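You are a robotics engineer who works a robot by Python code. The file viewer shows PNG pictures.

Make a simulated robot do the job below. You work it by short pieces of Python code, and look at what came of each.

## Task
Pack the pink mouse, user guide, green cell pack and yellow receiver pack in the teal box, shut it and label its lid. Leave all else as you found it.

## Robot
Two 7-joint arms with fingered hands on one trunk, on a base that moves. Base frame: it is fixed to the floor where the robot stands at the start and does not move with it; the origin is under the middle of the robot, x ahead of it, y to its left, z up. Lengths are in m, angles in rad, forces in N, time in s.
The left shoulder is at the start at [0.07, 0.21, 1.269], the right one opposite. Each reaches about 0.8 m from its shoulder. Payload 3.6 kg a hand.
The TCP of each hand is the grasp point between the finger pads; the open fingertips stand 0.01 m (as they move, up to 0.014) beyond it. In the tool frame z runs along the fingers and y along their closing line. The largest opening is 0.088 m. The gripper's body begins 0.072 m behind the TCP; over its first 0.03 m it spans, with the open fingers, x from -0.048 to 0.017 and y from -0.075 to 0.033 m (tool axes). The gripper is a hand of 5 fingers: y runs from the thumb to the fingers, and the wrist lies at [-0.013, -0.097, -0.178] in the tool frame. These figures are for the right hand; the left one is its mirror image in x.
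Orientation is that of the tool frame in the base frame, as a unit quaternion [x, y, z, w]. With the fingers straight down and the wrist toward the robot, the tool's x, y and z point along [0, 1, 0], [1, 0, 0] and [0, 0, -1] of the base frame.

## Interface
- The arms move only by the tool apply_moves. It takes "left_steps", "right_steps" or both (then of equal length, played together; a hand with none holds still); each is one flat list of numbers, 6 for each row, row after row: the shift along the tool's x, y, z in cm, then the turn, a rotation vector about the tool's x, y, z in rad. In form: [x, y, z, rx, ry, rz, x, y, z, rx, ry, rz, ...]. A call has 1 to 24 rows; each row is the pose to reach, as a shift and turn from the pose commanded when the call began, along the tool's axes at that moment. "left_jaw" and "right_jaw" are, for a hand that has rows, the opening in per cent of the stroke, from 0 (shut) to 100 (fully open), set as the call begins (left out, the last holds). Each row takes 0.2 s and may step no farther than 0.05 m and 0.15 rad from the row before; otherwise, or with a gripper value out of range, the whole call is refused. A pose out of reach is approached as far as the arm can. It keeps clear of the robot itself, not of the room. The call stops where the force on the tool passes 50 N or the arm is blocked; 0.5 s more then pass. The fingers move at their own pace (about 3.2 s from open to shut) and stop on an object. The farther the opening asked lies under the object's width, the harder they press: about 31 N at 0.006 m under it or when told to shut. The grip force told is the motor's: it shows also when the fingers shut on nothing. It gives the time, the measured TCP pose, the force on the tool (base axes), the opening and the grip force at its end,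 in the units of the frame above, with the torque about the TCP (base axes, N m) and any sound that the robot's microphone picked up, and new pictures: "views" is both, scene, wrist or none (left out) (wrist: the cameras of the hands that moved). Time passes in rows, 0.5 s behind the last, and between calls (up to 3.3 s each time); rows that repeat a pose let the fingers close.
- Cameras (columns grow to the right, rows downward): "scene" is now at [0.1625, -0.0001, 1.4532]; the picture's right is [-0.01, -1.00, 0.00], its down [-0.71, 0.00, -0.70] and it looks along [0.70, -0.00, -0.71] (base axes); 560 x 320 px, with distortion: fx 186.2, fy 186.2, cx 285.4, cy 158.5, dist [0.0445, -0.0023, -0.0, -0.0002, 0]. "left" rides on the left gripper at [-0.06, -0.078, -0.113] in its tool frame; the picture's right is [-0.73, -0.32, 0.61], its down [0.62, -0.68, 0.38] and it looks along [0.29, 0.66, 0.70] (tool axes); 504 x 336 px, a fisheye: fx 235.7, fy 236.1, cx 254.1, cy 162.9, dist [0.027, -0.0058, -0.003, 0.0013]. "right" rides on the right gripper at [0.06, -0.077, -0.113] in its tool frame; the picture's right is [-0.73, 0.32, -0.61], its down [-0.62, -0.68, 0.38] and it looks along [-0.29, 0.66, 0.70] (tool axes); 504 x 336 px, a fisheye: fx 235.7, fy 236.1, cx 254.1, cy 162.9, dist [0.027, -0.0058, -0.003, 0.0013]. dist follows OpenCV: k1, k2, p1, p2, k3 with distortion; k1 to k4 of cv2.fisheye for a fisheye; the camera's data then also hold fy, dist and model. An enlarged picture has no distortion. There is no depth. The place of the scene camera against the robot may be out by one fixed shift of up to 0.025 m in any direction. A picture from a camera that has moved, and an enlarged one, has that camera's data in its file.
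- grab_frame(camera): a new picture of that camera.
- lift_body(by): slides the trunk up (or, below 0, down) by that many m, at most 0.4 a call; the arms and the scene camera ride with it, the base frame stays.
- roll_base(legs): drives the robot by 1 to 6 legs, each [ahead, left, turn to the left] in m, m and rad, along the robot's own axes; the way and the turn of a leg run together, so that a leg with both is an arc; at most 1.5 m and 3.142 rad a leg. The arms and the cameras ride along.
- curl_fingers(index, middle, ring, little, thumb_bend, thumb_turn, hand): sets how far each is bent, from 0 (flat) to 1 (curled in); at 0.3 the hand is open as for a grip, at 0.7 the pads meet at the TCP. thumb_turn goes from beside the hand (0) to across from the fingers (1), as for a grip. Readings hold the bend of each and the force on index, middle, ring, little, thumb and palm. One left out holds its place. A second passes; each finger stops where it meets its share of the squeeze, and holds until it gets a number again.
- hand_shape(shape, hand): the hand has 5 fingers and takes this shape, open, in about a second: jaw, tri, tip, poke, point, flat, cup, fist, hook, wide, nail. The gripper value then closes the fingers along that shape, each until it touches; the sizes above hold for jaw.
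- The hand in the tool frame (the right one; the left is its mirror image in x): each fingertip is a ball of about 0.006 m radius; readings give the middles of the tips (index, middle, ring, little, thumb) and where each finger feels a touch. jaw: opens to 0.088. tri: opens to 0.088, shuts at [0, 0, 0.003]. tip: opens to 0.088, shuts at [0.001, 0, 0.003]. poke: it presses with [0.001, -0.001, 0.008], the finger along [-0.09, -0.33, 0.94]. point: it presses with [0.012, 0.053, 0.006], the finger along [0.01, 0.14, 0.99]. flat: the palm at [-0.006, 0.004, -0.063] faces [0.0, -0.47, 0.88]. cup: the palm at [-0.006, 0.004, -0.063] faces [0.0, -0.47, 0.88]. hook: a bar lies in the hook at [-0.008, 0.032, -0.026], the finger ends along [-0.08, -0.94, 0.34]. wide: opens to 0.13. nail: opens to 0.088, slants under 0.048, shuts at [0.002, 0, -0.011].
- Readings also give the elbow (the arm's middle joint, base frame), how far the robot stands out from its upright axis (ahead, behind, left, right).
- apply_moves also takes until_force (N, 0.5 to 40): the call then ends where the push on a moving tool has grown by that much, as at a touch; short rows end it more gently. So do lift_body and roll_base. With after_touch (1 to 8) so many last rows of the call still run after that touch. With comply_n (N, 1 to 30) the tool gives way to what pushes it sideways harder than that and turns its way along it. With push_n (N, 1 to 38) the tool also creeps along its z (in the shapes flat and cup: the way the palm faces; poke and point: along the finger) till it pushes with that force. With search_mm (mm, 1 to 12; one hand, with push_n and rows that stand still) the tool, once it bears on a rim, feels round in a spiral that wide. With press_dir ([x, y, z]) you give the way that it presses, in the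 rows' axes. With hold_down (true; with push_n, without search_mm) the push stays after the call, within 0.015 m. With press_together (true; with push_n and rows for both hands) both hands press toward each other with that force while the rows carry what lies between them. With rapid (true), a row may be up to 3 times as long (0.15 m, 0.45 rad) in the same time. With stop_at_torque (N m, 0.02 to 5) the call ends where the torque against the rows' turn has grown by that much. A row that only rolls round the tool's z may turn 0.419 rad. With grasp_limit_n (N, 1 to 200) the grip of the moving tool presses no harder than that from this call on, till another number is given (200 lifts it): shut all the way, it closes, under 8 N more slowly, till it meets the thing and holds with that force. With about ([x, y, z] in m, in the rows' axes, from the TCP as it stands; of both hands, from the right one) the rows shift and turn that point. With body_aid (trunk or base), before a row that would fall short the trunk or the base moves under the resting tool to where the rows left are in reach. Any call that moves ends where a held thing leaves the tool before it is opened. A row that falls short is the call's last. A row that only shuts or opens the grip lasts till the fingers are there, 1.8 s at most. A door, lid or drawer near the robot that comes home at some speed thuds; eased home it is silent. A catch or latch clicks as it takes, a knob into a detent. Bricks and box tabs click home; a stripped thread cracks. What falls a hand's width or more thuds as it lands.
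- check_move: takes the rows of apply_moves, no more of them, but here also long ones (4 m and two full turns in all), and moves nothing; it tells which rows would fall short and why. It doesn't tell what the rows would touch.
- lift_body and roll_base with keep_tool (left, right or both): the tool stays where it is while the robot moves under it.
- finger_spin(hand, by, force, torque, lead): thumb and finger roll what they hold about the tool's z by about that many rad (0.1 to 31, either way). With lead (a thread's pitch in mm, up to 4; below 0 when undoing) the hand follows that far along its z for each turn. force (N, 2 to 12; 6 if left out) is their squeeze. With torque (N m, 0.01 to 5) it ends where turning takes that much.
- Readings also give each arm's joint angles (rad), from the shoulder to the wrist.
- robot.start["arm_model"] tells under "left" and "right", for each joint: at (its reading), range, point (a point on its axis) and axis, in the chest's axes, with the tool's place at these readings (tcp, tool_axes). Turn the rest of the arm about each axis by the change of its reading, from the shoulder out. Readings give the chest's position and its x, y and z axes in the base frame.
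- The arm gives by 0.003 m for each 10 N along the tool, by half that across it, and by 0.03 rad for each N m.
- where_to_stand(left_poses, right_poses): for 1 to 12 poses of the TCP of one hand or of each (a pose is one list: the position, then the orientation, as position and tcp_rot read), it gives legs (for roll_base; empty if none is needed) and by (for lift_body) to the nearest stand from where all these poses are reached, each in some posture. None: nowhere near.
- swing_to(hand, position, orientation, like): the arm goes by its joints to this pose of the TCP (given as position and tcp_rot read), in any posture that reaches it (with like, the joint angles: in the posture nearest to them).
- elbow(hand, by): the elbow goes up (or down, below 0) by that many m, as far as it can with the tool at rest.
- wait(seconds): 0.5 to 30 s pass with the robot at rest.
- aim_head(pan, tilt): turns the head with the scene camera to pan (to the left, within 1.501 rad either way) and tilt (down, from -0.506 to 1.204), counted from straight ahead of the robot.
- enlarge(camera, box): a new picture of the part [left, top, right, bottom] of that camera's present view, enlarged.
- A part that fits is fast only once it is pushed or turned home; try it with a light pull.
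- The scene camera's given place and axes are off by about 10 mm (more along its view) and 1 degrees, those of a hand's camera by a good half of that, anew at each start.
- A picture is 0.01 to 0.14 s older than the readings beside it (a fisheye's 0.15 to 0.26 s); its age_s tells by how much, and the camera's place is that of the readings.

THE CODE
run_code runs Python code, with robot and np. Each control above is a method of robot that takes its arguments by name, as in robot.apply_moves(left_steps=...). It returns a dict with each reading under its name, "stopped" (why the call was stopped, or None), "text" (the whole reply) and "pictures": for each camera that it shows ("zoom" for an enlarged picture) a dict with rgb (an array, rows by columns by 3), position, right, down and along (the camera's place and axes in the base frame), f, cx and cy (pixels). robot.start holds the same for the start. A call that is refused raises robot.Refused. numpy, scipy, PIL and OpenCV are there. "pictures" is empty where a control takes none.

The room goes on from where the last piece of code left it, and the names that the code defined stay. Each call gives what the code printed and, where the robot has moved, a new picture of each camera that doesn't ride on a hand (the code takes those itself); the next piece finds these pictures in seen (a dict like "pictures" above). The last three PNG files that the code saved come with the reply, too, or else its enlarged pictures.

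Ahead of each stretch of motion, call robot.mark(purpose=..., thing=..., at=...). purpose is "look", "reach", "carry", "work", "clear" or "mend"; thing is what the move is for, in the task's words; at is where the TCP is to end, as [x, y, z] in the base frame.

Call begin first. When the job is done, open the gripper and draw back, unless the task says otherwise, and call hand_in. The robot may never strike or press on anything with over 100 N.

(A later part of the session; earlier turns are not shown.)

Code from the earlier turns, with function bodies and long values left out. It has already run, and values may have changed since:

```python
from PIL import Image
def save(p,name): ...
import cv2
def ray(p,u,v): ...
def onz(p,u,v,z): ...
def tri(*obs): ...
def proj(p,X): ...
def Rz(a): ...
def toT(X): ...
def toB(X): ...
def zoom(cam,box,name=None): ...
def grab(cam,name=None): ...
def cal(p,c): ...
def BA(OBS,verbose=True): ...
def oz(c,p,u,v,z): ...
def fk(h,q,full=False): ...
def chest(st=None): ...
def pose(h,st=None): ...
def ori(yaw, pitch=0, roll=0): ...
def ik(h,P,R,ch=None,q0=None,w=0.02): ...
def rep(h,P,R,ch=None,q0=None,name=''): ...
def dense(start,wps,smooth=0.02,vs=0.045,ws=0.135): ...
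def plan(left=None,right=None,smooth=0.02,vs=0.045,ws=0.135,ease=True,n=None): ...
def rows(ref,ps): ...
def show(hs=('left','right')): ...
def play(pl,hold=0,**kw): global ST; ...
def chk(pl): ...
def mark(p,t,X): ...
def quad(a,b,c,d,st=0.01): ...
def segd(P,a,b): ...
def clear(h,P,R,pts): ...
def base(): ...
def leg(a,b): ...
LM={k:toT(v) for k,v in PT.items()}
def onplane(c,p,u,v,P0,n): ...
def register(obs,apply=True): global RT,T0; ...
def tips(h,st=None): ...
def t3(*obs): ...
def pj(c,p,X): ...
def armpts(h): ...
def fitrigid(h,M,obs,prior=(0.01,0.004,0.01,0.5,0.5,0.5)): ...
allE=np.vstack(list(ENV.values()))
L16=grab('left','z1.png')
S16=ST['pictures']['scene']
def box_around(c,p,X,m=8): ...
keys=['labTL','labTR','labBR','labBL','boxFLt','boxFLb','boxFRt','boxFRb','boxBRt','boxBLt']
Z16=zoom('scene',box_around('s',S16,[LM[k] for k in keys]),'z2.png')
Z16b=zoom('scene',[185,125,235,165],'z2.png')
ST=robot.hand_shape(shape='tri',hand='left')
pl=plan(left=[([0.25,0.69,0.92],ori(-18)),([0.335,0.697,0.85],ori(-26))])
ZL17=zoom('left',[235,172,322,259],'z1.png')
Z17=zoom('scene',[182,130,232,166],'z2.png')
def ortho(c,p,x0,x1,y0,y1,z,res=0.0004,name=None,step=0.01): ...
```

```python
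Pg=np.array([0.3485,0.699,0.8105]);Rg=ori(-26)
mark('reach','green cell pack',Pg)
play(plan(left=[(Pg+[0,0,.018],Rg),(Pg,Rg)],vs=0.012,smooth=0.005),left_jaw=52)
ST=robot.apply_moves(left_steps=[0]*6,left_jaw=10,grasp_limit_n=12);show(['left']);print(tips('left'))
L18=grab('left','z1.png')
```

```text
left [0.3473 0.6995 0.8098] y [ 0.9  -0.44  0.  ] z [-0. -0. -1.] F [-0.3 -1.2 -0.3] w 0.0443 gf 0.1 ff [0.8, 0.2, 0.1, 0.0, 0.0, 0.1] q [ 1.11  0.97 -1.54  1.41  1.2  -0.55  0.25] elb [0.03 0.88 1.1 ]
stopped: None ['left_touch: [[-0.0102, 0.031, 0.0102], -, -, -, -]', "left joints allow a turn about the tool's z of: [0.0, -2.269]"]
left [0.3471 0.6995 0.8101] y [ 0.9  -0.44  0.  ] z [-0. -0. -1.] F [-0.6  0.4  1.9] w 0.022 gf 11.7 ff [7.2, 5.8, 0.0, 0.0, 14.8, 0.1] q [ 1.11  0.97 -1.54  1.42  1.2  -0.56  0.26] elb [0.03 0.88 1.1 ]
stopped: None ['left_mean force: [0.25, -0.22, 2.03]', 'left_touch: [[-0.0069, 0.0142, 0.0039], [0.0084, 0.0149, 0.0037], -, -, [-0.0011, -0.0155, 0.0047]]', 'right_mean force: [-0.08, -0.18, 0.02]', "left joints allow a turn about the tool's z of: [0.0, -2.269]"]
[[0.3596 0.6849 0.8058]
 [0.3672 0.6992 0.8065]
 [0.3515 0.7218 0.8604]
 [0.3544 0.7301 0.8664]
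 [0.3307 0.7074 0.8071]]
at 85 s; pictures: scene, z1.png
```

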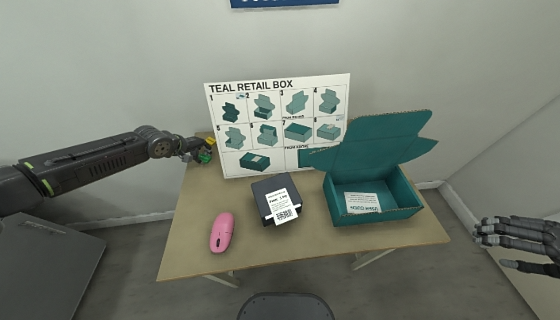

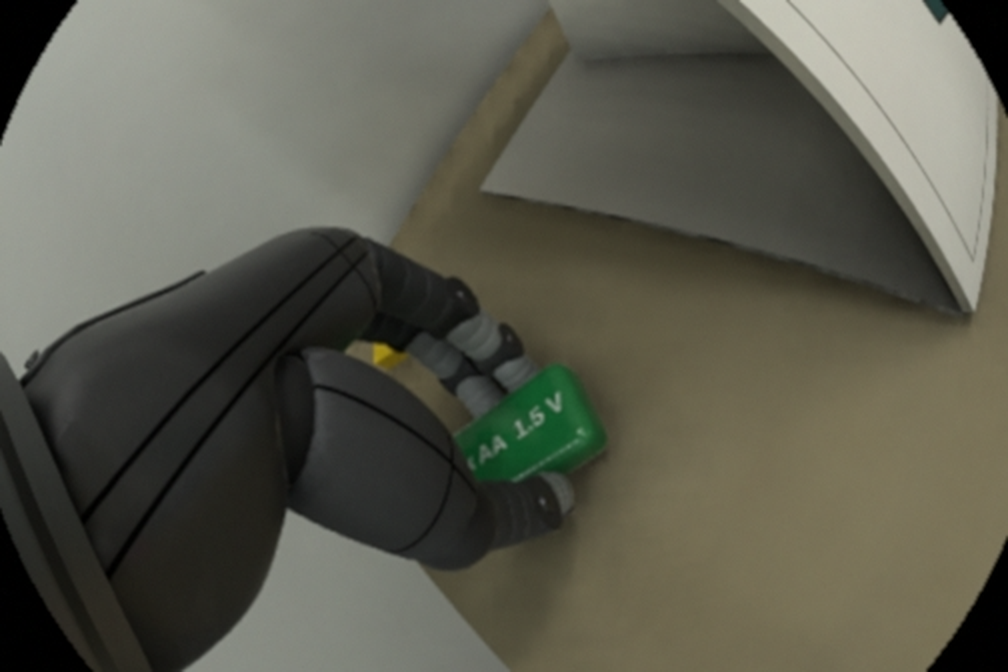

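```python
def verify(h,pl):
    q=np.array(ST[h+'_joint angles']);o=[]
    for P,R in pl[h]:
        q,e,a,pts=ik(h,P,R,None,q);c=clear(h,P,R,pts);k=min(c,key=c.get)
        m=np.array([1 if h=='right' else -1,1,1]);fp=P+(np.array([[0,.045,-.02],[-.035,.03,-.04],[0,0,0],[0,-.04,-.02]])*m)@R.T
        o.append((k,c[k][0],round(float(min(np.linalg.norm(allE-x,axis=1).min() for x in fp)),3)))
    print(o);return o
pl=plan(left=[([0.342,0.70,0.86],None),([0.15,0.67,0.925],ori(-50)),([0.085,0.42,0.935],ori(-72,5)),([0.10,0.145,0.925],ori(-82,10)),([0.11,0.135,0.88],ori(-82,10))],smooth=0.02,vs=0.04);chk(pl);o=verify('left',pl)
if min(x[1] for x in o)>0.005:
    mark('carry','green cell pack',[0.112,0.129,0.82]);play(pl)
L19=grab('left','z1.png');zoom('scene',[310,130,440,235],'z2.png')
```

```text
every row is in reach
left fingertips at the last pose, as now bent (base frame): [[0.607, 0.201, 0.876], [0.616, 0.187, 0.877], [0.651, 0.195, 0.926], [0.657, 0.189, 0.931], [0.641, 0.214, 0.871]]
[('wrist', 0.065, 0.105), ('wrist', 0.067, 0.093), ('wrist', 0.077, 0.061), ('wrist', 0.096, 0.042), ('wrist', 0.121, 0.057), ('wrist', 0.149, 0.09), ('wrist', 0.169, 0.121), ('wrist', 0.171, 0.101), ('wrist', 0.149, 0.081), ('wrist', 0.131, 0.07), ('wrist', 0.117, 0.055), ('wrist', 0.109, 0.055), ('wrist', 0.108, 0.056), ('wrist', 0.095, 0.056), ('wrist', 0.07, 0.051), ('wrist', 0.054, 0.05), ('wrist', 0.045, 0.044), ('wrist', 0.038, 0.049), ('wrist', 0.036, 0.048), ('wrist', 0.033, 0.047), ('wrist', 0.028, 0.041), ('wrist', 0.024, 0.027)]
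left [0.1103 0.135  0.8768] y [ 0.14 -0.98  0.17] z [ 0.02 -0.17 -0.99] F [-0.2  0.3 -0.5] w 0.0221 gf 12.0 ff [6.8, 5.7, 0.0, 0.0, 12.5, 0.0] q [ 1.15 -0.18 -1.58  1.26  0.98 -0.7   0.23] elb [0.08 0.55 1.07]
stopped: None ['left_touch: [[-0.0072, 0.014, 0.0035], [0.0085, 0.0153, 0.0031], -, -, [0.0003, -0.015, 0.003]]', "left joints allow a turn about the tool's z of: [0.698, -0.873]"]
at 91 s; pictures: scene, z1.png, z2.png
```

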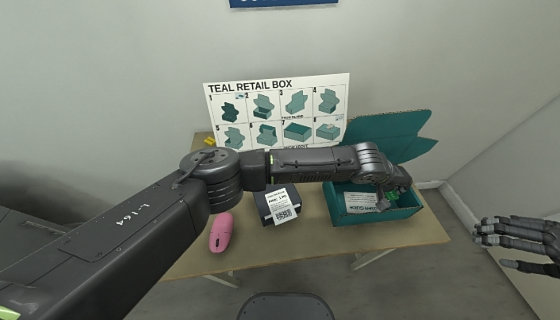

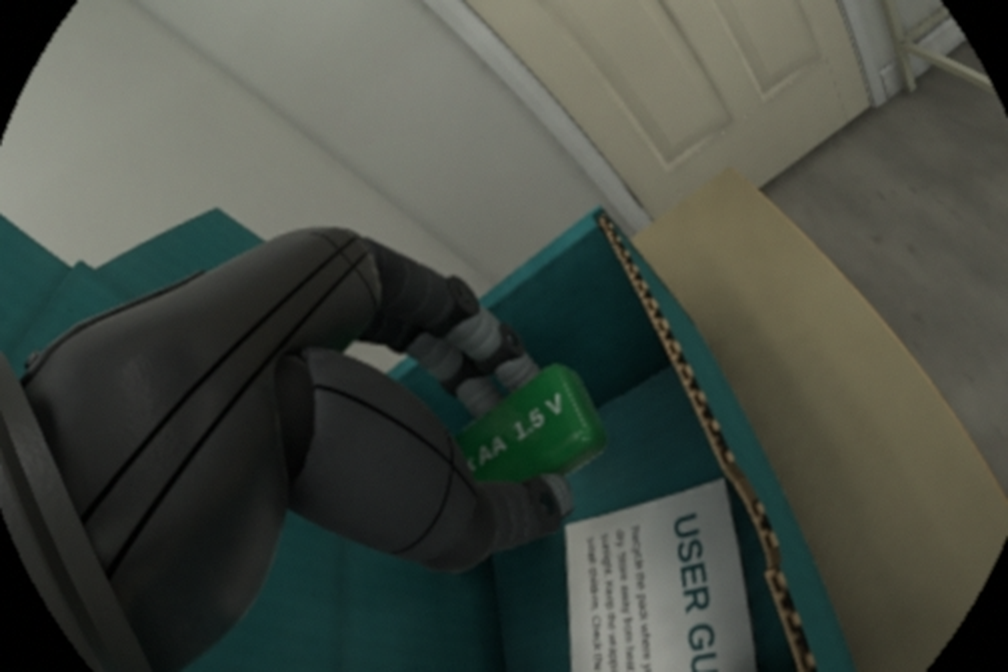

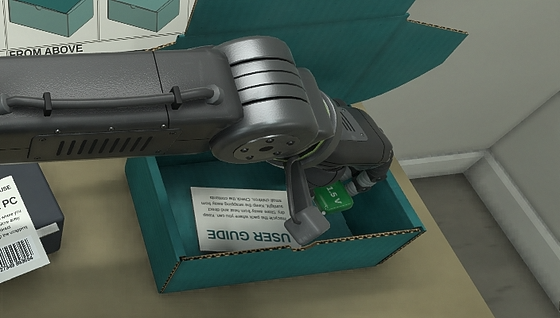

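```python
P,R=pose('left')
for u,v in [(460,297),(510,343),(440,277)]:
    X=onplane('l',L19,u/2,v/2,P-R[:,0]*0.016,R[:,0]);print(R.T@(X-P),X)
print('guide',oz('l',L19,722/2,479/2,.8075),oz('l',L19,566/2,525/2,.8075),'wall',oz('l',L19,600/2,207/2,.887),oz('l',L19,603/2,224/2,.887),oz('l',L19,487/2,312/2,.887),oz('l',L19,670/2,366/2,.803))
play(plan(left=[([0.112,0.127,0.821],ori(-85,10))],vs=0.016))
ST=robot.apply_moves(left_steps=[0]*6,left_jaw=38);show(['left'])
L19b=grab('left','z1.png')
```

```text
[-0.016   0.0202 -0.0356] [0.0963 0.1191 0.9153]
[-0.016   0.0118 -0.018 ] [0.0956 0.1243 0.8966]
[-0.016   0.0242 -0.042 ] [0.0967 0.1162 0.9223]
guide [0.0738 0.1509 0.8075] [0.1433 0.1403 0.8075] wall [0.0575 0.0819 0.887 ] [0.0592 0.091  0.887 ] [0.1101 0.092  0.887 ] [0.0767 0.0903 0.803 ]
left [0.1123 0.1278 0.8212] y [ 0.09 -0.98  0.17] z [ 0.01 -0.17 -0.99] F [-0.7  0.6  2.4] w 0.0224 gf 11.0 ff [6.8, 6.0, 0.0, 0.0, 15.4, 0.1] q [ 1.07 -0.25 -1.64  1.05  1.12 -0.56 -0.01] elb [0.06 0.53 1.05]
stopped: None ['left_touch: [[-0.0071, 0.014, 0.0033], [0.008, 0.0151, 0.0033], -, -, [-0.0004, -0.0166, 0.0046]]', "left joints allow a turn about the tool's z of: [0.0, -0.698]"]
left [0.1121 0.1278 0.8216] y [ 0.09 -0.98  0.17] z [ 0.02 -0.17 -0.99] F [-0.1  1.1  5.4] w 0.0344 gf 0.1 ff [0.1, 2.2, 0.0, 0.0, 7.0, 0.0] q [ 1.07 -0.25 -1.64  1.05  1.12 -0.56 -0.  ] elb [0.06 0.53 1.05]
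stopped: None ['left_mean force: [0.01, -0.13, 3.99]', 'left_touch: [-, [0.0067, 0.0496, -0.0269], -, -, [-0.0026, -0.026, 0.0103]]', 'right_mean force: [-0.04, 0.17, 0.04]', "left joints allow a turn about the tool's z of: [0.0, -0.698]"]
at 94 s; pictures: scene, z1.png
```

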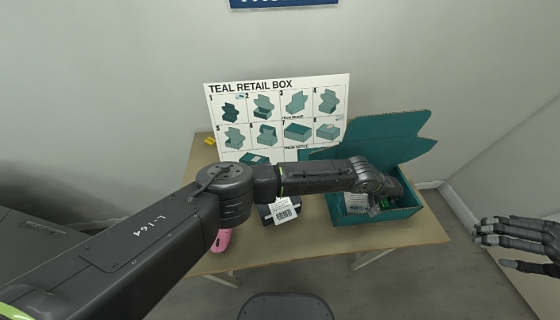

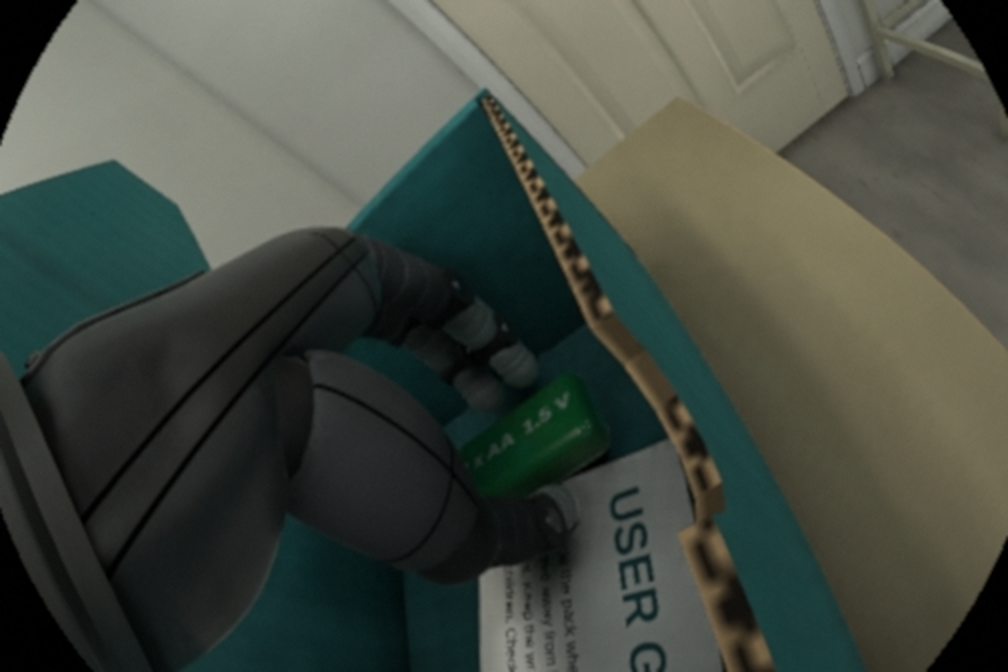

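```python
Py=np.array([0.4255,0.6885,0.8105]);Ry=ori(-36)
mark('clear','green cell pack',[0.10,0.17,0.93])
pl=plan(left=[([0.112,0.1315,0.828],None),([0.11,0.137,0.86],None),([0.10,0.16,0.925],ori(-80,8))],smooth=0.004,vs=0.022);play(pl)
pl=plan(left=[([0.085,0.42,0.935],ori(-72,5)),([0.16,0.68,0.92],ori(-50)),([0.36,0.70,0.87],ori(-38)),(Py+[-0.004,0.001,0.03],Ry)],smooth=0.03,vs=0.045);chk(pl);o=verify('left',pl)
if min(x[1] for x in o)>0.005:
    mark('reach','yellow receiver pack',Py);play(pl,left_jaw=50)
L20=grab('left','z1.png');ZL20=zoom('left',[220,165,320,265]);Z20=zoom('scene',[180,118,236,160]);Z20b=zoom('scene',[310,130,440,235],'z2.png')
Image.fromarray(np.hstack([ortho('l',ZL20,.37,.48,.64,.74,.811,.0002),ortho('s',Z20,.37,.48,.64,.74,.811,.0002)])).save('z3.png')
```

```text
left [0.102  0.1596 0.9228] y [ 0.17 -0.98  0.14] z [ 0.03 -0.14 -0.99] F [-0.1  0.3  0.6] w 0.0344 gf 0.0 ff [0.1, 0.1, 0.0, 0.1, 0.1, 0.0] q [ 1.21 -0.1  -1.53  1.48  0.94 -0.86  0.38] elb [0.1  0.58 1.09]
stopped: None ["left joints allow a turn about the tool's z of: [1.047, -1.222]"]
every row is in reach
left fingertips at the last pose, as now bent (base frame): [[1.249, 0.148, 0.838], [1.263, 0.145, 0.839], [1.282, 0.171, 0.889], [1.292, 0.17, 0.894], [1.265, 0.192, 0.84]]
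[('wrist', 0.034, 0.045), ('wrist', 0.036, 0.047), ('wrist', 0.044, 0.042), ('wrist', 0.054, 0.048), ('wrist', 0.074, 0.051), ('wrist', 0.103, 0.056), ('wrist', 0.107, 0.055), ('wrist', 0.111, 0.053), ('wrist', 0.124, 0.062), ('wrist', 0.143, 0.075), ('wrist', 0.164, 0.096), ('wrist', 0.161, 0.112), ('wrist', 0.144, 0.085), ('wrist', 0.115, 0.052), ('wrist', 0.089, 0.043), ('wrist', 0.073, 0.071), ('wrist', 0.068, 0.109), ('cam', 0.053, 0.127), ('cam', 0.044, 0.138)]
left [0.4198 0.6888 0.8418] y [ 0.81 -0.59 -0.01] z [-0.01  0.   -1.  ] F [ 0.3 -0.   0.1] w 0.0432 gf 0.1 ff [0.0, 0.1, 0.0, 0.1, 0.0, 0.0] q [ 1.18  0.73 -1.41  0.94  1.66 -0.72 -0.45] elb [0.08 0.82 1.1 ]
stopped: None ["left joints allow a turn about the tool's z of: [0.349, -1.92]"]
at 100 s; pictures: scene, z1.png, z2.png, z3.png
```

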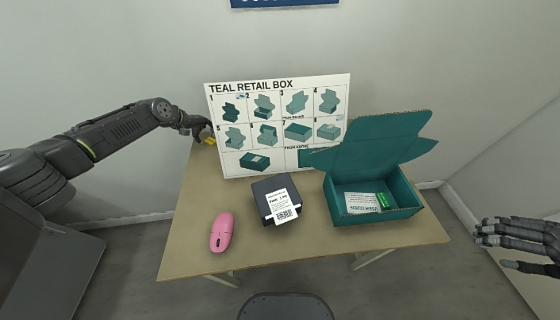

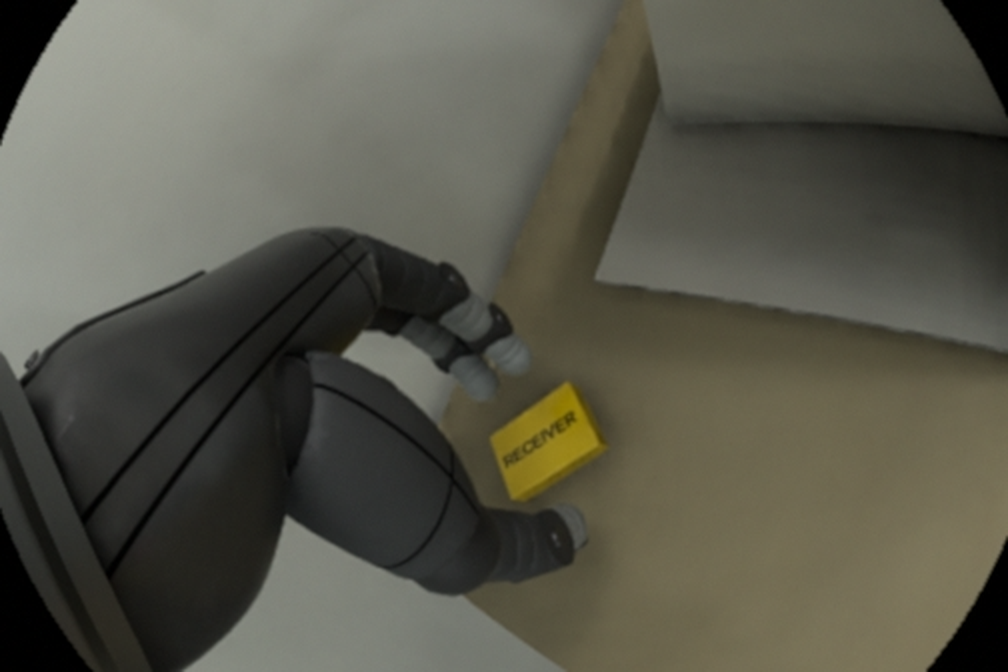

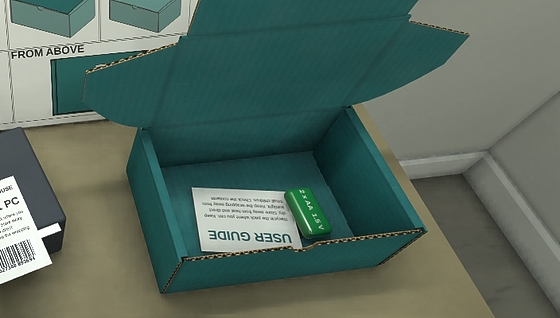

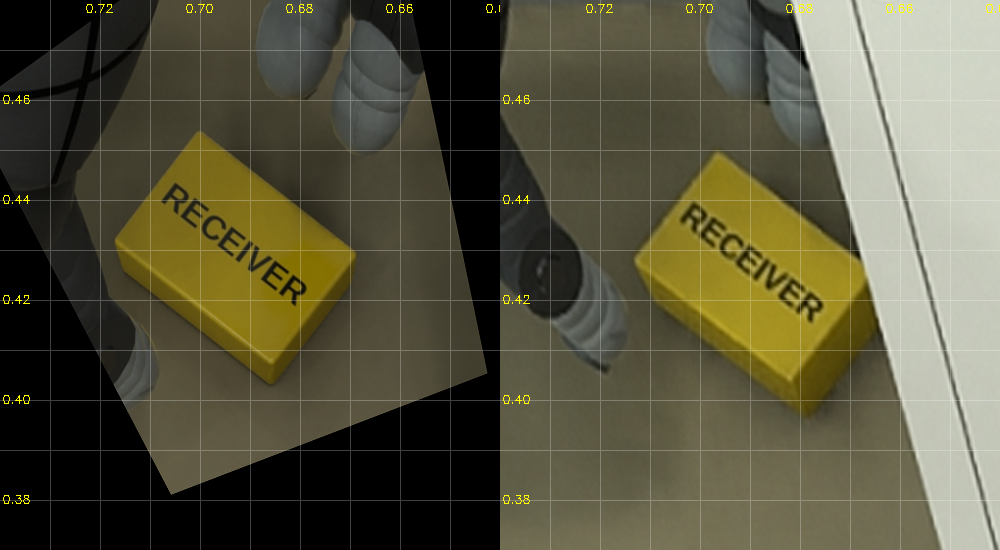

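```python
Py=np.array([0.4285,0.692,0.8115]);Ry=ori(-38)
mark('reach','yellow receiver pack',Py)
play(plan(left=[(Py+[0,0,.015],Ry),(Py,Ry)],vs=0.011,smooth=0.004))
ST=robot.apply_moves(left_steps=[0]*6,left_jaw=10,grasp_limit_n=10);show(['left']);print(tips('left'))
L21=grab('left','z1.png')
ortho('s',Z20b,.03,.21,.05,.31,.812,.0003,'z2.png');
```

```text
left [0.4295 0.6917 0.8111] y [ 0.79 -0.61  0.  ] z [ 0.01  0.   -1.  ] F [-0.4  0.1  0.5] w 0.0432 gf 0.1 ff [0.0, 0.0, 0.1, 0.0, 0.0, 0.0] q [ 1.12  0.63 -1.33  0.75  1.74 -0.71 -0.66] elb [0.08 0.8  1.08]
stopped: None ["left joints allow a turn about the tool's z of: [0.175, -0.175]"]
left [0.4296 0.6916 0.8112] y [ 0.79 -0.61  0.  ] z [ 0.01  0.   -1.  ] F [-0.6  0.4 -0.1] w 0.0232 gf 9.8 ff [4.5, 4.0, 0.1, 0.1, 8.6, 0.0] q [ 1.12  0.63 -1.34  0.75  1.74 -0.71 -0.66] elb [0.08 0.8  1.08]
stopped: None ['left_mean force: [0.06, -0.11, 0.11]', 'left_touch: [[-0.0071, 0.013, 0.0031], [0.0062, 0.0131, 0.0033], -, -, [0.0, -0.0153, 0.0019]]', 'right_mean force: [0.12, 0.17, 0.05]', "left joints allow a turn about the tool's z of: [0.175, -0.175]"]
[[0.439  0.6758 0.808 ]
 [0.447  0.6868 0.8085]
 [0.437  0.7116 0.8619]
 [0.4418 0.7197 0.8673]
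 [0.4144 0.7032 0.8092]]
at 103 s; pictures: scene, z1.png, z2.png
```

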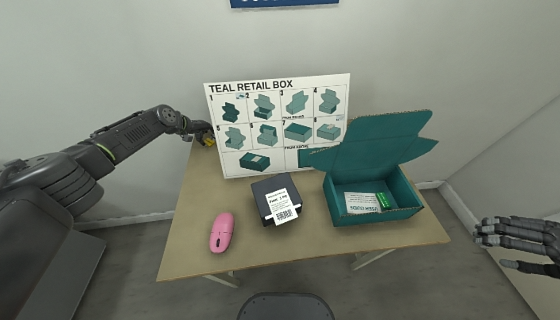

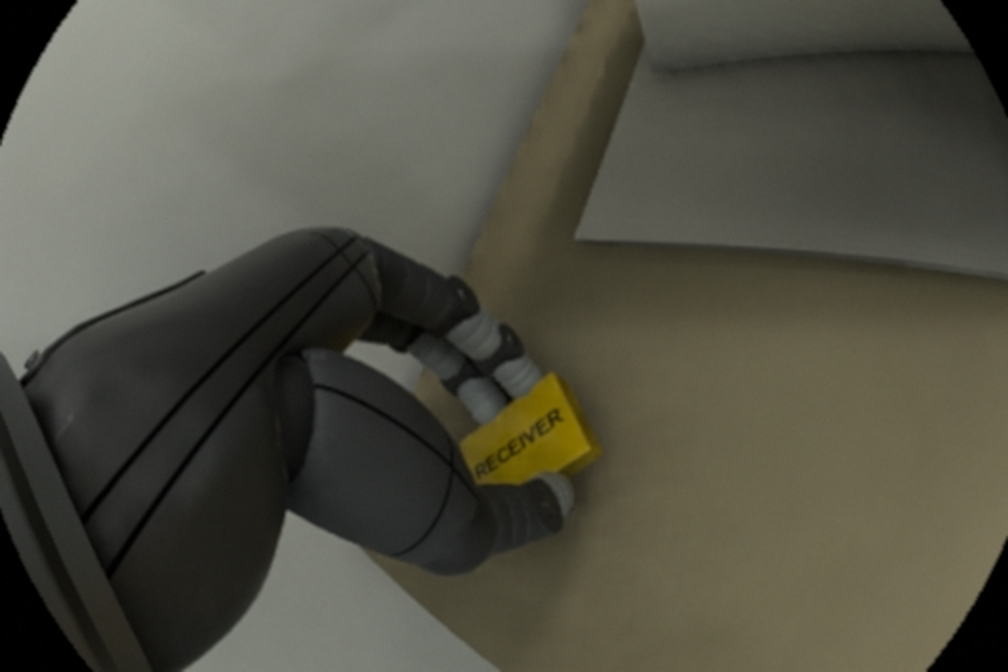

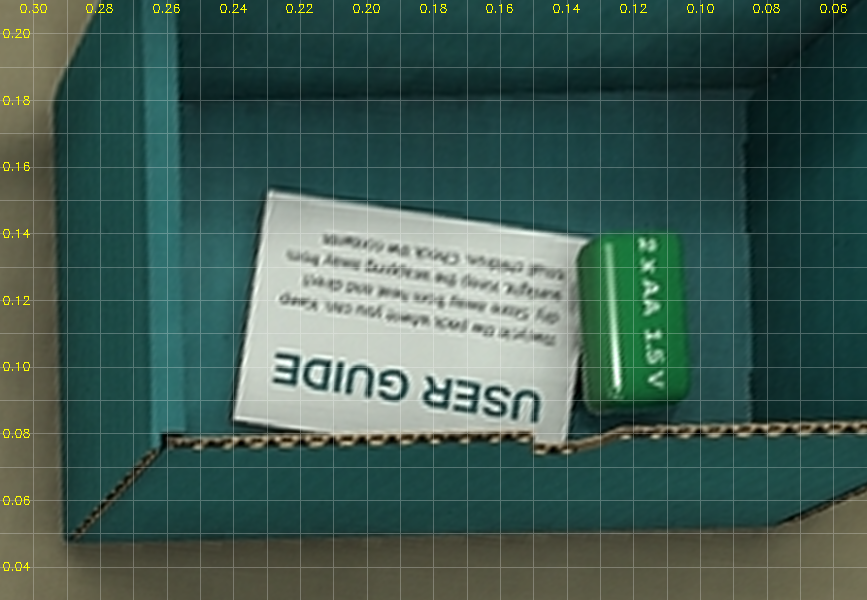

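```python
Pp=np.array([0.118,0.154,0.8215]);Rp=ori(-85,2)
pl=plan(left=[([0.42,0.695,0.85],None),([0.15,0.68,0.925],ori(-52)),([0.085,0.42,0.935],ori(-72,2)),([0.105,0.165,0.925],ori(-83,2)),(Pp+[-0.002,0,0.05],Rp),(Pp+[0,0,0.012],Rp)],smooth=0.02,vs=0.042)
pl['left']+=[(Pp+[0,0,0.005],Rp),(Pp,Rp)]
o=verify('left',pl);print(len(pl['left']))
if min(x[1] for x in o)>0.0:
    mark('carry','yellow receiver pack',Pp);play(pl)
L22=grab('left','z1.png');zoom('scene',[310,130,440,235],'z2.png')
Zm=zoom('scene',[195,205,250,258]);ortho('s',Zm,-.01,.14,.54,.67,.815,.0003,'z3.png');
```

```text
[('cam', 0.051, 0.146), ('cam', 0.061, 0.124), ('wrist', 0.063, 0.101), ('wrist', 0.068, 0.063), ('wrist', 0.084, 0.038), ('wrist', 0.108, 0.045), ('wrist', 0.138, 0.078), ('wrist', 0.165, 0.112), ('wrist', 0.173, 0.12), ('wrist', 0.163, 0.091), ('wrist', 0.142, 0.076), ('wrist', 0.125, 0.063), ('wrist', 0.114, 0.054), ('wrist', 0.11, 0.056), ('wrist', 0.106, 0.057), ('wrist', 0.077, 0.05), ('wrist', 0.056, 0.048), ('wrist', 0.044, 0.045), ('wrist', 0.034, 0.045), ('wrist', 0.029, 0.044), ('fore', 0.026, 0.041), ('fore', 0.017, 0.036), ('fore', 0.011, 0.031), ('fore', 0.01, 0.03), ('fore', 0.01, 0.03), ('fore', 0.01, 0.03)]
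26
left [0.1178 0.1502 0.8299] y [ 0.08 -1.    0.05] z [ 0.   -0.05 -1.  ] F [ 0.5 -1.  15. ] w 0.0252 gf 10.3 ff [10.6, 11.3, 0.1, 0.0, 10.3, 0.0] q [ 1.1  -0.22 -1.6   1.1   1.12 -0.74 -0.  ] elb [0.07 0.54 1.06]
stopped: None ['left_touch: [[-0.0065, 0.015, 0.0065], [0.0097, 0.0144, 0.0066], -, -, [0.0006, -0.0156, 0.0023]]', "left joints allow a turn about the tool's z of: [0.349, -0.873]"]
at 110 s; pictures: scene, z1.png, z2.png, z3.png
```

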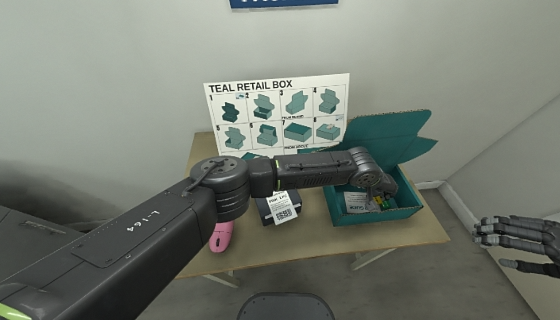

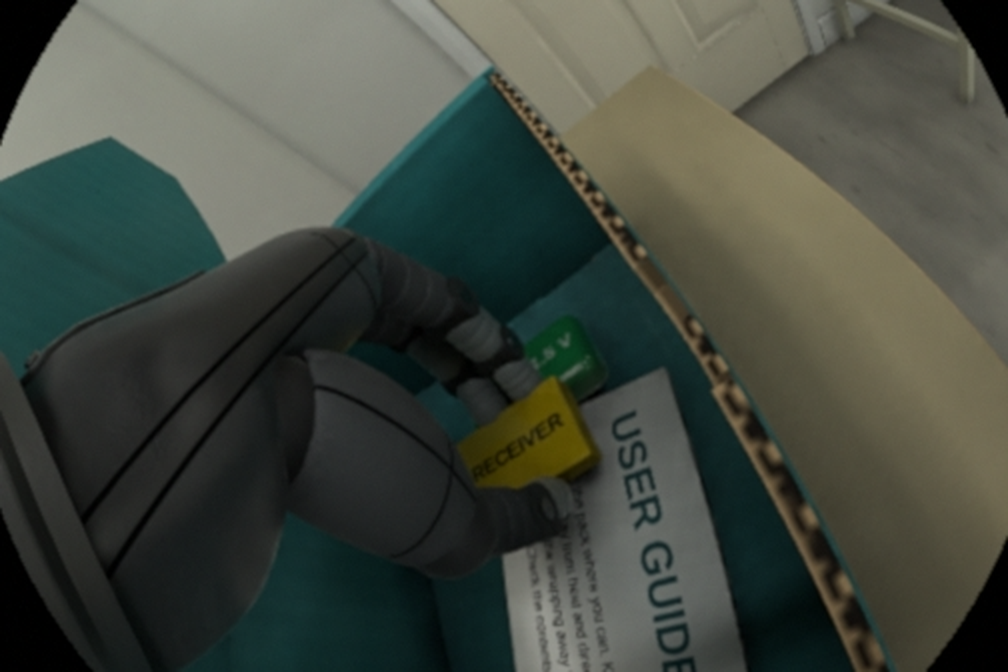

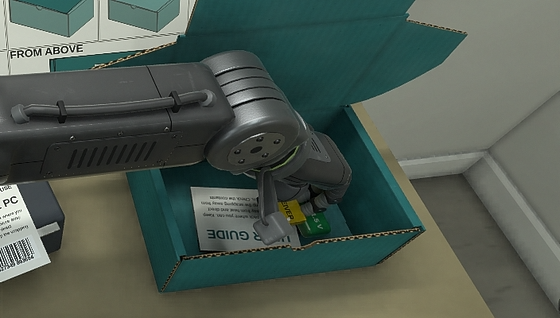

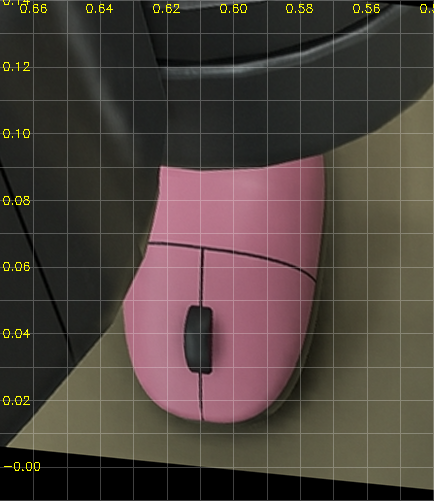

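```python
mark('clear','yellow receiver pack',[0.105,0.17,0.925])
ST=robot.apply_moves(left_steps=[0,0,-0.9,0,0,0]*3+[0,0,-1.5,0,0,0, -0.2,-0.2,-4,0,0,0, -0.6,-0.5,-7,0,0,0, -1.2,-1.5,-10,0,0,0],left_jaw=42);show(['left'])
ST=robot.hand_shape(shape='tri',hand='left')
Pm=np.array([0.064,0.603,0.815]);Rm=ori(-96)
pl=plan(left=[([0.09,0.25,0.935],None),([0.065,0.59,0.935],Rm),(Pm+[0,0,0.05],Rm)],smooth=0.02,vs=0.045);chk(pl);o=verify('left',pl)
if min(x[1] for x in o)>0.005:
    mark('reach','pink mouse',Pm);play(pl)
L23=grab('left','z1.png');ZL23=zoom('left',[200,140,370,310]);Z23=zoom('scene',[310,130,440,235],'z2.png');Zm=zoom('scene',[190,200,255,265])
Image.fromarray(np.hstack([ortho('l',ZL23,-.01,.17,.54,.67,.812,.0004),ortho('s',Zm,-.01,.17,.54,.67,.812,.0004),ortho('s',Z23,.03,.21,.07,.29,.815,.0004)[:450]])).save('z3.png') if False else None
ims=[ortho('l',ZL23,-.01,.17,.54,.67,.812,.0004),ortho('s',Zm,-.01,.17,.54,.67,.812,.0004),ortho('s',Z23,.03,.21,.07,.29,.815,.0004)]
Image.fromarray(np.hstack([i[:449] for i in ims])).save('z3.png')
```

```text
left [0.1038 0.1719 0.9218] y [ 0.09 -1.    0.04] z [ 0.   -0.04 -1.  ] F [-0.1 -0.6 -0.2] w 0.0373 gf 0.2 ff [0.0, 0.1, 0.1, 0.1, 0.1, 0.0] q [ 1.25 -0.12 -1.52  1.41  1.12 -0.93  0.19] elb [0.1  0.57 1.1 ]
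stopped: None ["left joints allow a turn about the tool's z of: [0.873, -1.222]"]
every row is in reach
left fingertips at the last pose, as now bent (base frame): [[0.979, 0.442, 0.861], [0.982, 0.427, 0.861], [1.04, 0.434, 0.91], [1.044, 0.425, 0.916], [1.074, 0.468, 0.863]]
[('wrist', 0.028, 0.047), ('wrist', 0.034, 0.053), ('wrist', 0.045, 0.049), ('wrist', 0.054, 0.06), ('wrist', 0.073, 0.061), ('wrist', 0.102, 0.057), ('wrist', 0.112, 0.057), ('wrist', 0.121, 0.061), ('wrist', 0.139, 0.08), ('wrist', 0.15, 0.087), ('wrist', 0.132, 0.074), ('wrist', 0.124, 0.073)]
left [0.0648 0.6032 0.8664] y [-0.1  -0.99  0.  ] z [-0. -0. -1.] F [ 0.5  0.5 -0.8] w 0.0819 gf 0.1 ff [0.0, 0.0, 0.0, 0.0, 0.0, 0.0] q [ 1.07  1.3  -1.59  2.28  1.57 -0.75 -0.74] elb [-0.05  0.95  1.13]
stopped: None ["left joints allow a turn about the tool's z of: [3.665, -0.698]"]
at 117 s; pictures: scene, z1.png, z2.png, z3.png
```

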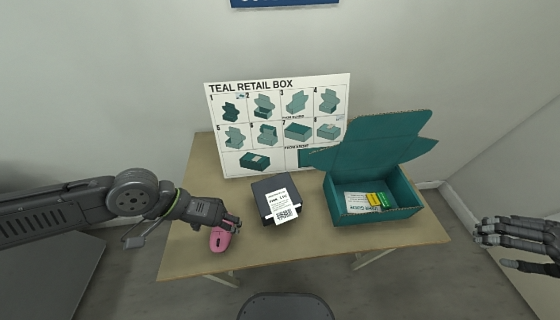

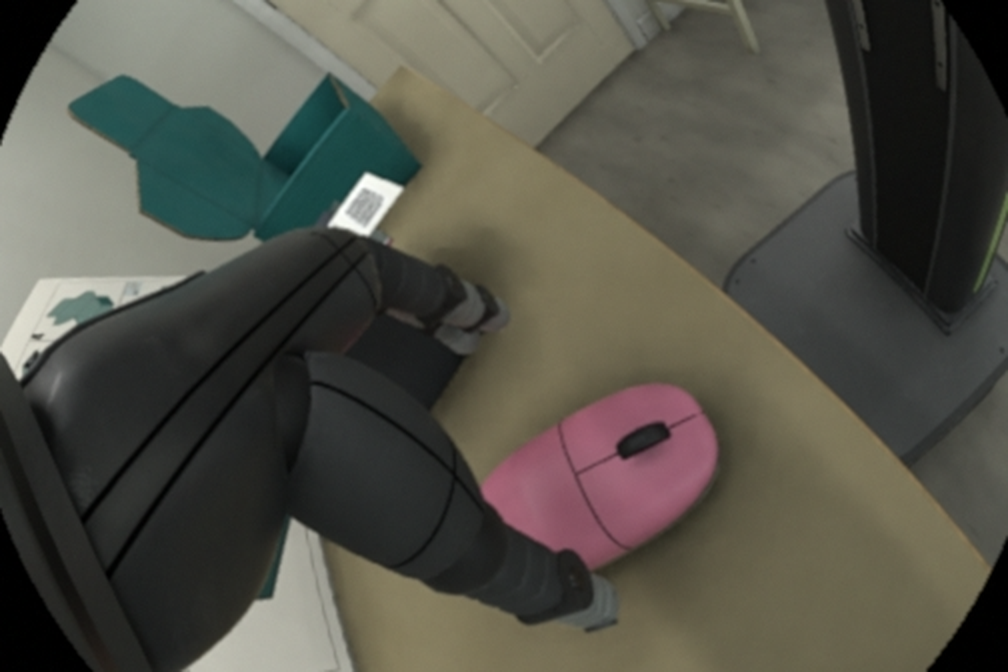

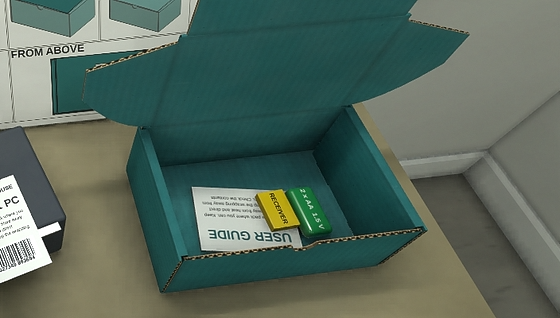

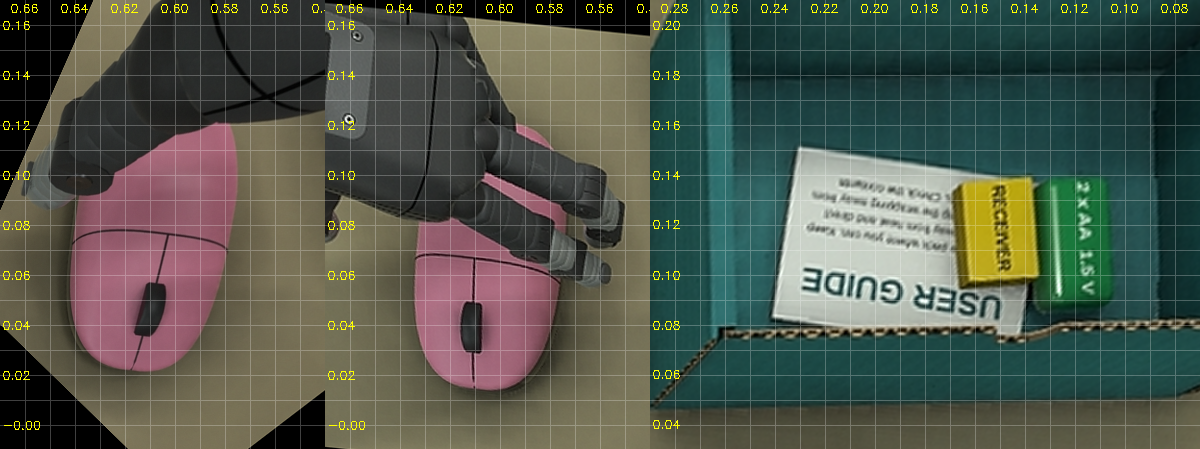

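```python
Pm=np.array([0.0695,0.606,0.8115]);Rm=ori(-97)
mark('reach','pink mouse',Pm)
play(plan(left=[(Pm+[0,0,.03],Rm),(Pm,Rm)],vs=0.014,smooth=0.004))
ST=robot.apply_moves(left_steps=[0]*6,left_jaw=40,grasp_limit_n=12);show(['left']);print(tips('left'),ST['left_fingertips'])
L24=grab('left','z1.png')
```

```text
left [0.0688 0.6034 0.8094] y [-0.12 -0.99 -0.01] z [ 0.  0. -1.] F [ 0.   0.  -0.7] w 0.0819 gf 0.1 ff [0.1, 0.1, 0.0, 0.0, 0.0, 0.0] q [ 1.02  1.22 -1.68  2.15  1.53 -0.66 -0.84] elb [-0.03  0.93  1.12]
stopped: None ["left joints allow a turn about the tool's z of: [3.491, -1.571]"]
left [0.0686 0.6031 0.8098] y [-0.13 -0.99 -0.  ] z [ 0.  0. -1.] F [0.  0.  0.2] w 0.049 gf 12.0 ff [5.7, 7.1, 0.0, 0.0, 11.4, 0.0] q [ 1.02  1.22 -1.68  2.15  1.53 -0.66 -0.84] elb [-0.03  0.93  1.12]
stopped: None ['left_mean force: [0.02, 0.15, 0.3]', 'left_touch: [[-0.007, 0.0304, 0.0026], [0.0081, 0.0303, 0.0042], -, -, [0.0, -0.0251, 0.0016]]', 'right_mean force: [-0.09, -0.04, -0.03]', "left joints allow a turn about the tool's z of: [3.491, -1.571]"]
[[0.0569 0.571  0.8052]
 [0.0712 0.569  0.8068]
 [0.0914 0.6063 0.8607]
 [0.0985 0.6048 0.8654]
 [0.0716 0.6307 0.8067]] [[-0.0076, 0.0333, 0.0045], [0.0069, 0.0335, 0.0029], [0.0224, -0.0062, -0.0508], [0.0297, -0.0056, -0.0555], [-0.0005, -0.0278, 0.0032]]
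at 120 s; pictures: scene, z1.png
```

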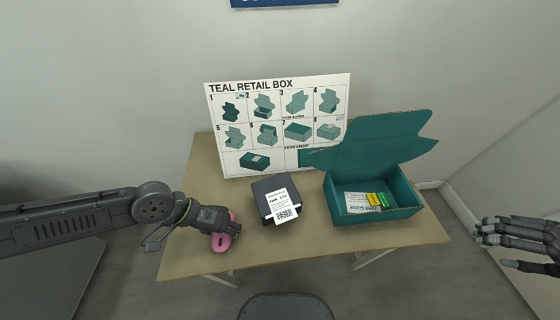

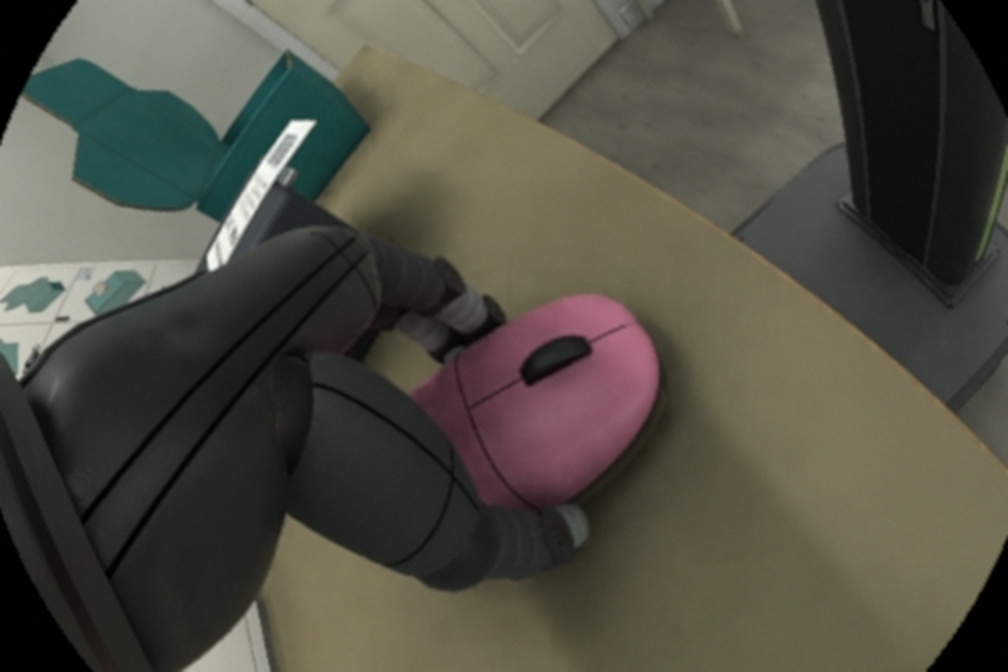

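```python
ZL24=zoom('left',[95,45,185,135],'z2.png')
Pp=np.array([0.119,0.217,0.8195]);Rp=ori(-43)
mark('carry','pink mouse',Pp)
P,R=pose('left')
play({'left':[(P+[0,0,z],R) for z in (0.006,0.018,0.036,0.05)]})
L25=grab('left','z1.png')
pl=plan(left=[([0.07,0.595,0.925],ori(-90)),([0.085,0.40,0.93],ori(-65)),([0.108,0.222,0.925],ori(-45)),(Pp+[-0.004,0,0.055],Rp)],smooth=0.015,vs=0.035);chk(pl);o=verify('left',pl)
chk({'left':pl['left']+[(Pp,Rp)]})
```

```text
left [0.0693 0.6049 0.8593] y [-0.12 -0.99 -0.01] z [ 0.  0. -1.] F [ 0.5 -0.4 -0.7] w 0.0488 gf 11.6 ff [5.6, 6.4, 0.0, 0.0, 11.9, 0.0] q [ 1.09  1.29 -1.61  2.25  1.59 -0.76 -0.79] elb [-0.04  0.94  1.13]
stopped: None ['left_touch: [[-0.0078, 0.0305, 0.0024], [0.007, 0.0291, 0.0025], -, -, [-0.0007, -0.0258, 0.0024]]', "left joints allow a turn about the tool's z of: [3.665, -0.873]"]
every row is in reach
left fingertips at the last pose, as now bent (base frame): [[0.685, 0.208, 0.872], [0.7, 0.203, 0.873], [0.724, 0.235, 0.931], [0.734, 0.232, 0.935], [0.711, 0.264, 0.873]]
[('wrist', 0.129, 0.073), ('wrist', 0.146, 0.081), ('wrist', 0.145, 0.079), ('wrist', 0.13, 0.069), ('wrist', 0.116, 0.055), ('wrist', 0.108, 0.05), ('wrist', 0.106, 0.051), ('wrist', 0.105, 0.052), ('wrist', 0.085, 0.051), ('wrist', 0.068, 0.043), ('wrist', 0.059, 0.039), ('wrist', 0.053, 0.035), ('wrist', 0.049, 0.032), ('wrist', 0.047, 0.028), ('wrist', 0.044, 0.025), ('wrist', 0.042, 0.022)]
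every row is in reach
left fingertips at the last pose, as now bent (base frame): [[0.687, 0.204, 0.817], [0.701, 0.2, 0.818], [0.726, 0.231, 0.876], [0.735, 0.228, 0.88], [0.713, 0.26, 0.818]]
at 122 s; pictures: scene, z2.png, z1.png
```

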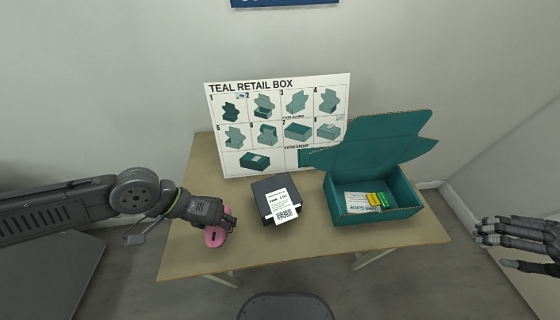

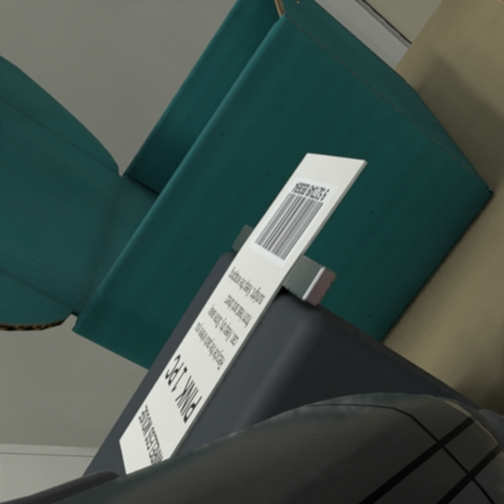

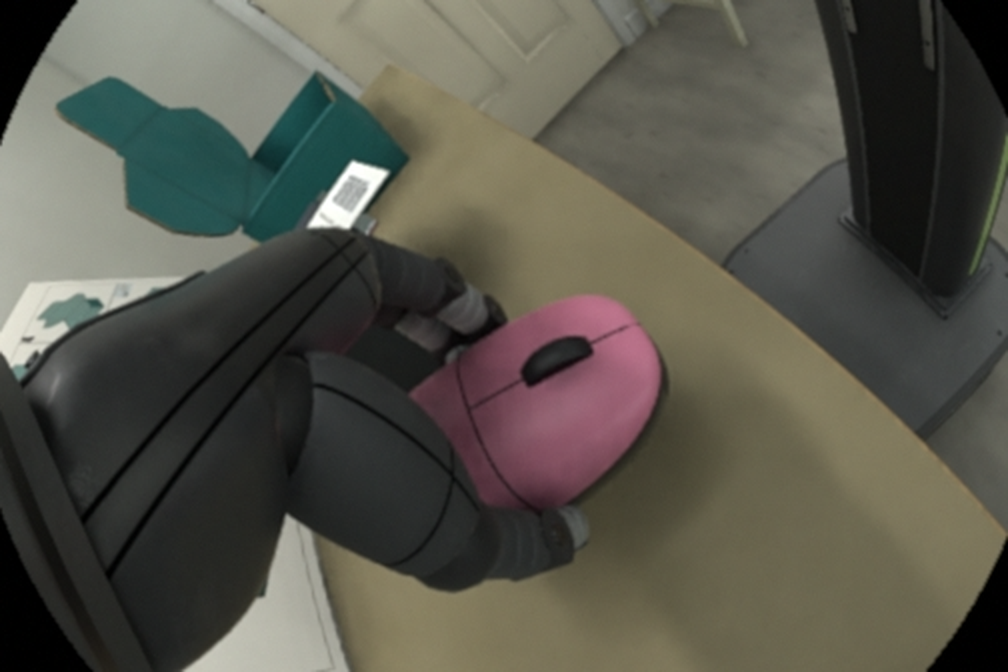

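```python
pl['left']+=[(Pp+[-0.002,0,0.035],Rp),(Pp+[-0.001,0,0.018],Rp),(Pp+[0,0,0.008],Rp),(Pp+[0,0,0.003],Rp),(Pp,Rp)]
play(pl)
if not ST['stopped']:
    mark('clear','pink mouse',Pp)
    ST=robot.apply_moves(left_steps=[0]*6,left_jaw=72);show(['left'])
L26=grab('left','z1.png');zoom('scene',[310,130,440,235],'z2.png')
```

```text
left [0.1179 0.2172 0.822 ] y [ 0.73 -0.69  0.  ] z [ 0. -0. -1.] F [ 0.2  0.4 -1. ] w 0.0488 gf 12.2 ff [5.7, 6.1, 0.0, 0.0, 11.8, 0.0] q [ 1.03 -0.08 -1.64  1.49  0.46 -1.17  1.11] elb [0.07 0.58 1.03]
stopped: None ['left_touch: [[-0.0085, 0.0297, 0.0029], [0.0072, 0.03, 0.0029], -, -, [0.0001, -0.0251, 0.0022]]', "left joints allow a turn about the tool's z of: [1.745, -0.698]"]
left [0.118  0.217  0.8223] y [ 0.73 -0.69  0.  ] z [ 0. -0. -1.] F [-0.8 -0.4 -0.5] w 0.065 gf 0.2 ff [0.1, 0.1, 0.0, 0.1, 0.0, 0.0] q [ 1.03 -0.08 -1.64  1.49  0.47 -1.17  1.11] elb [0.07 0.58 1.03]
stopped: None ['left_mean force: [0.07, 0.01, -0.35]', 'right_mean force: [0.06, 0.02, 0.0]', "left joints allow a turn about the tool's z of: [1.745, -0.698]"]
at 129 s; pictures: scene, z1.png, z2.png
```

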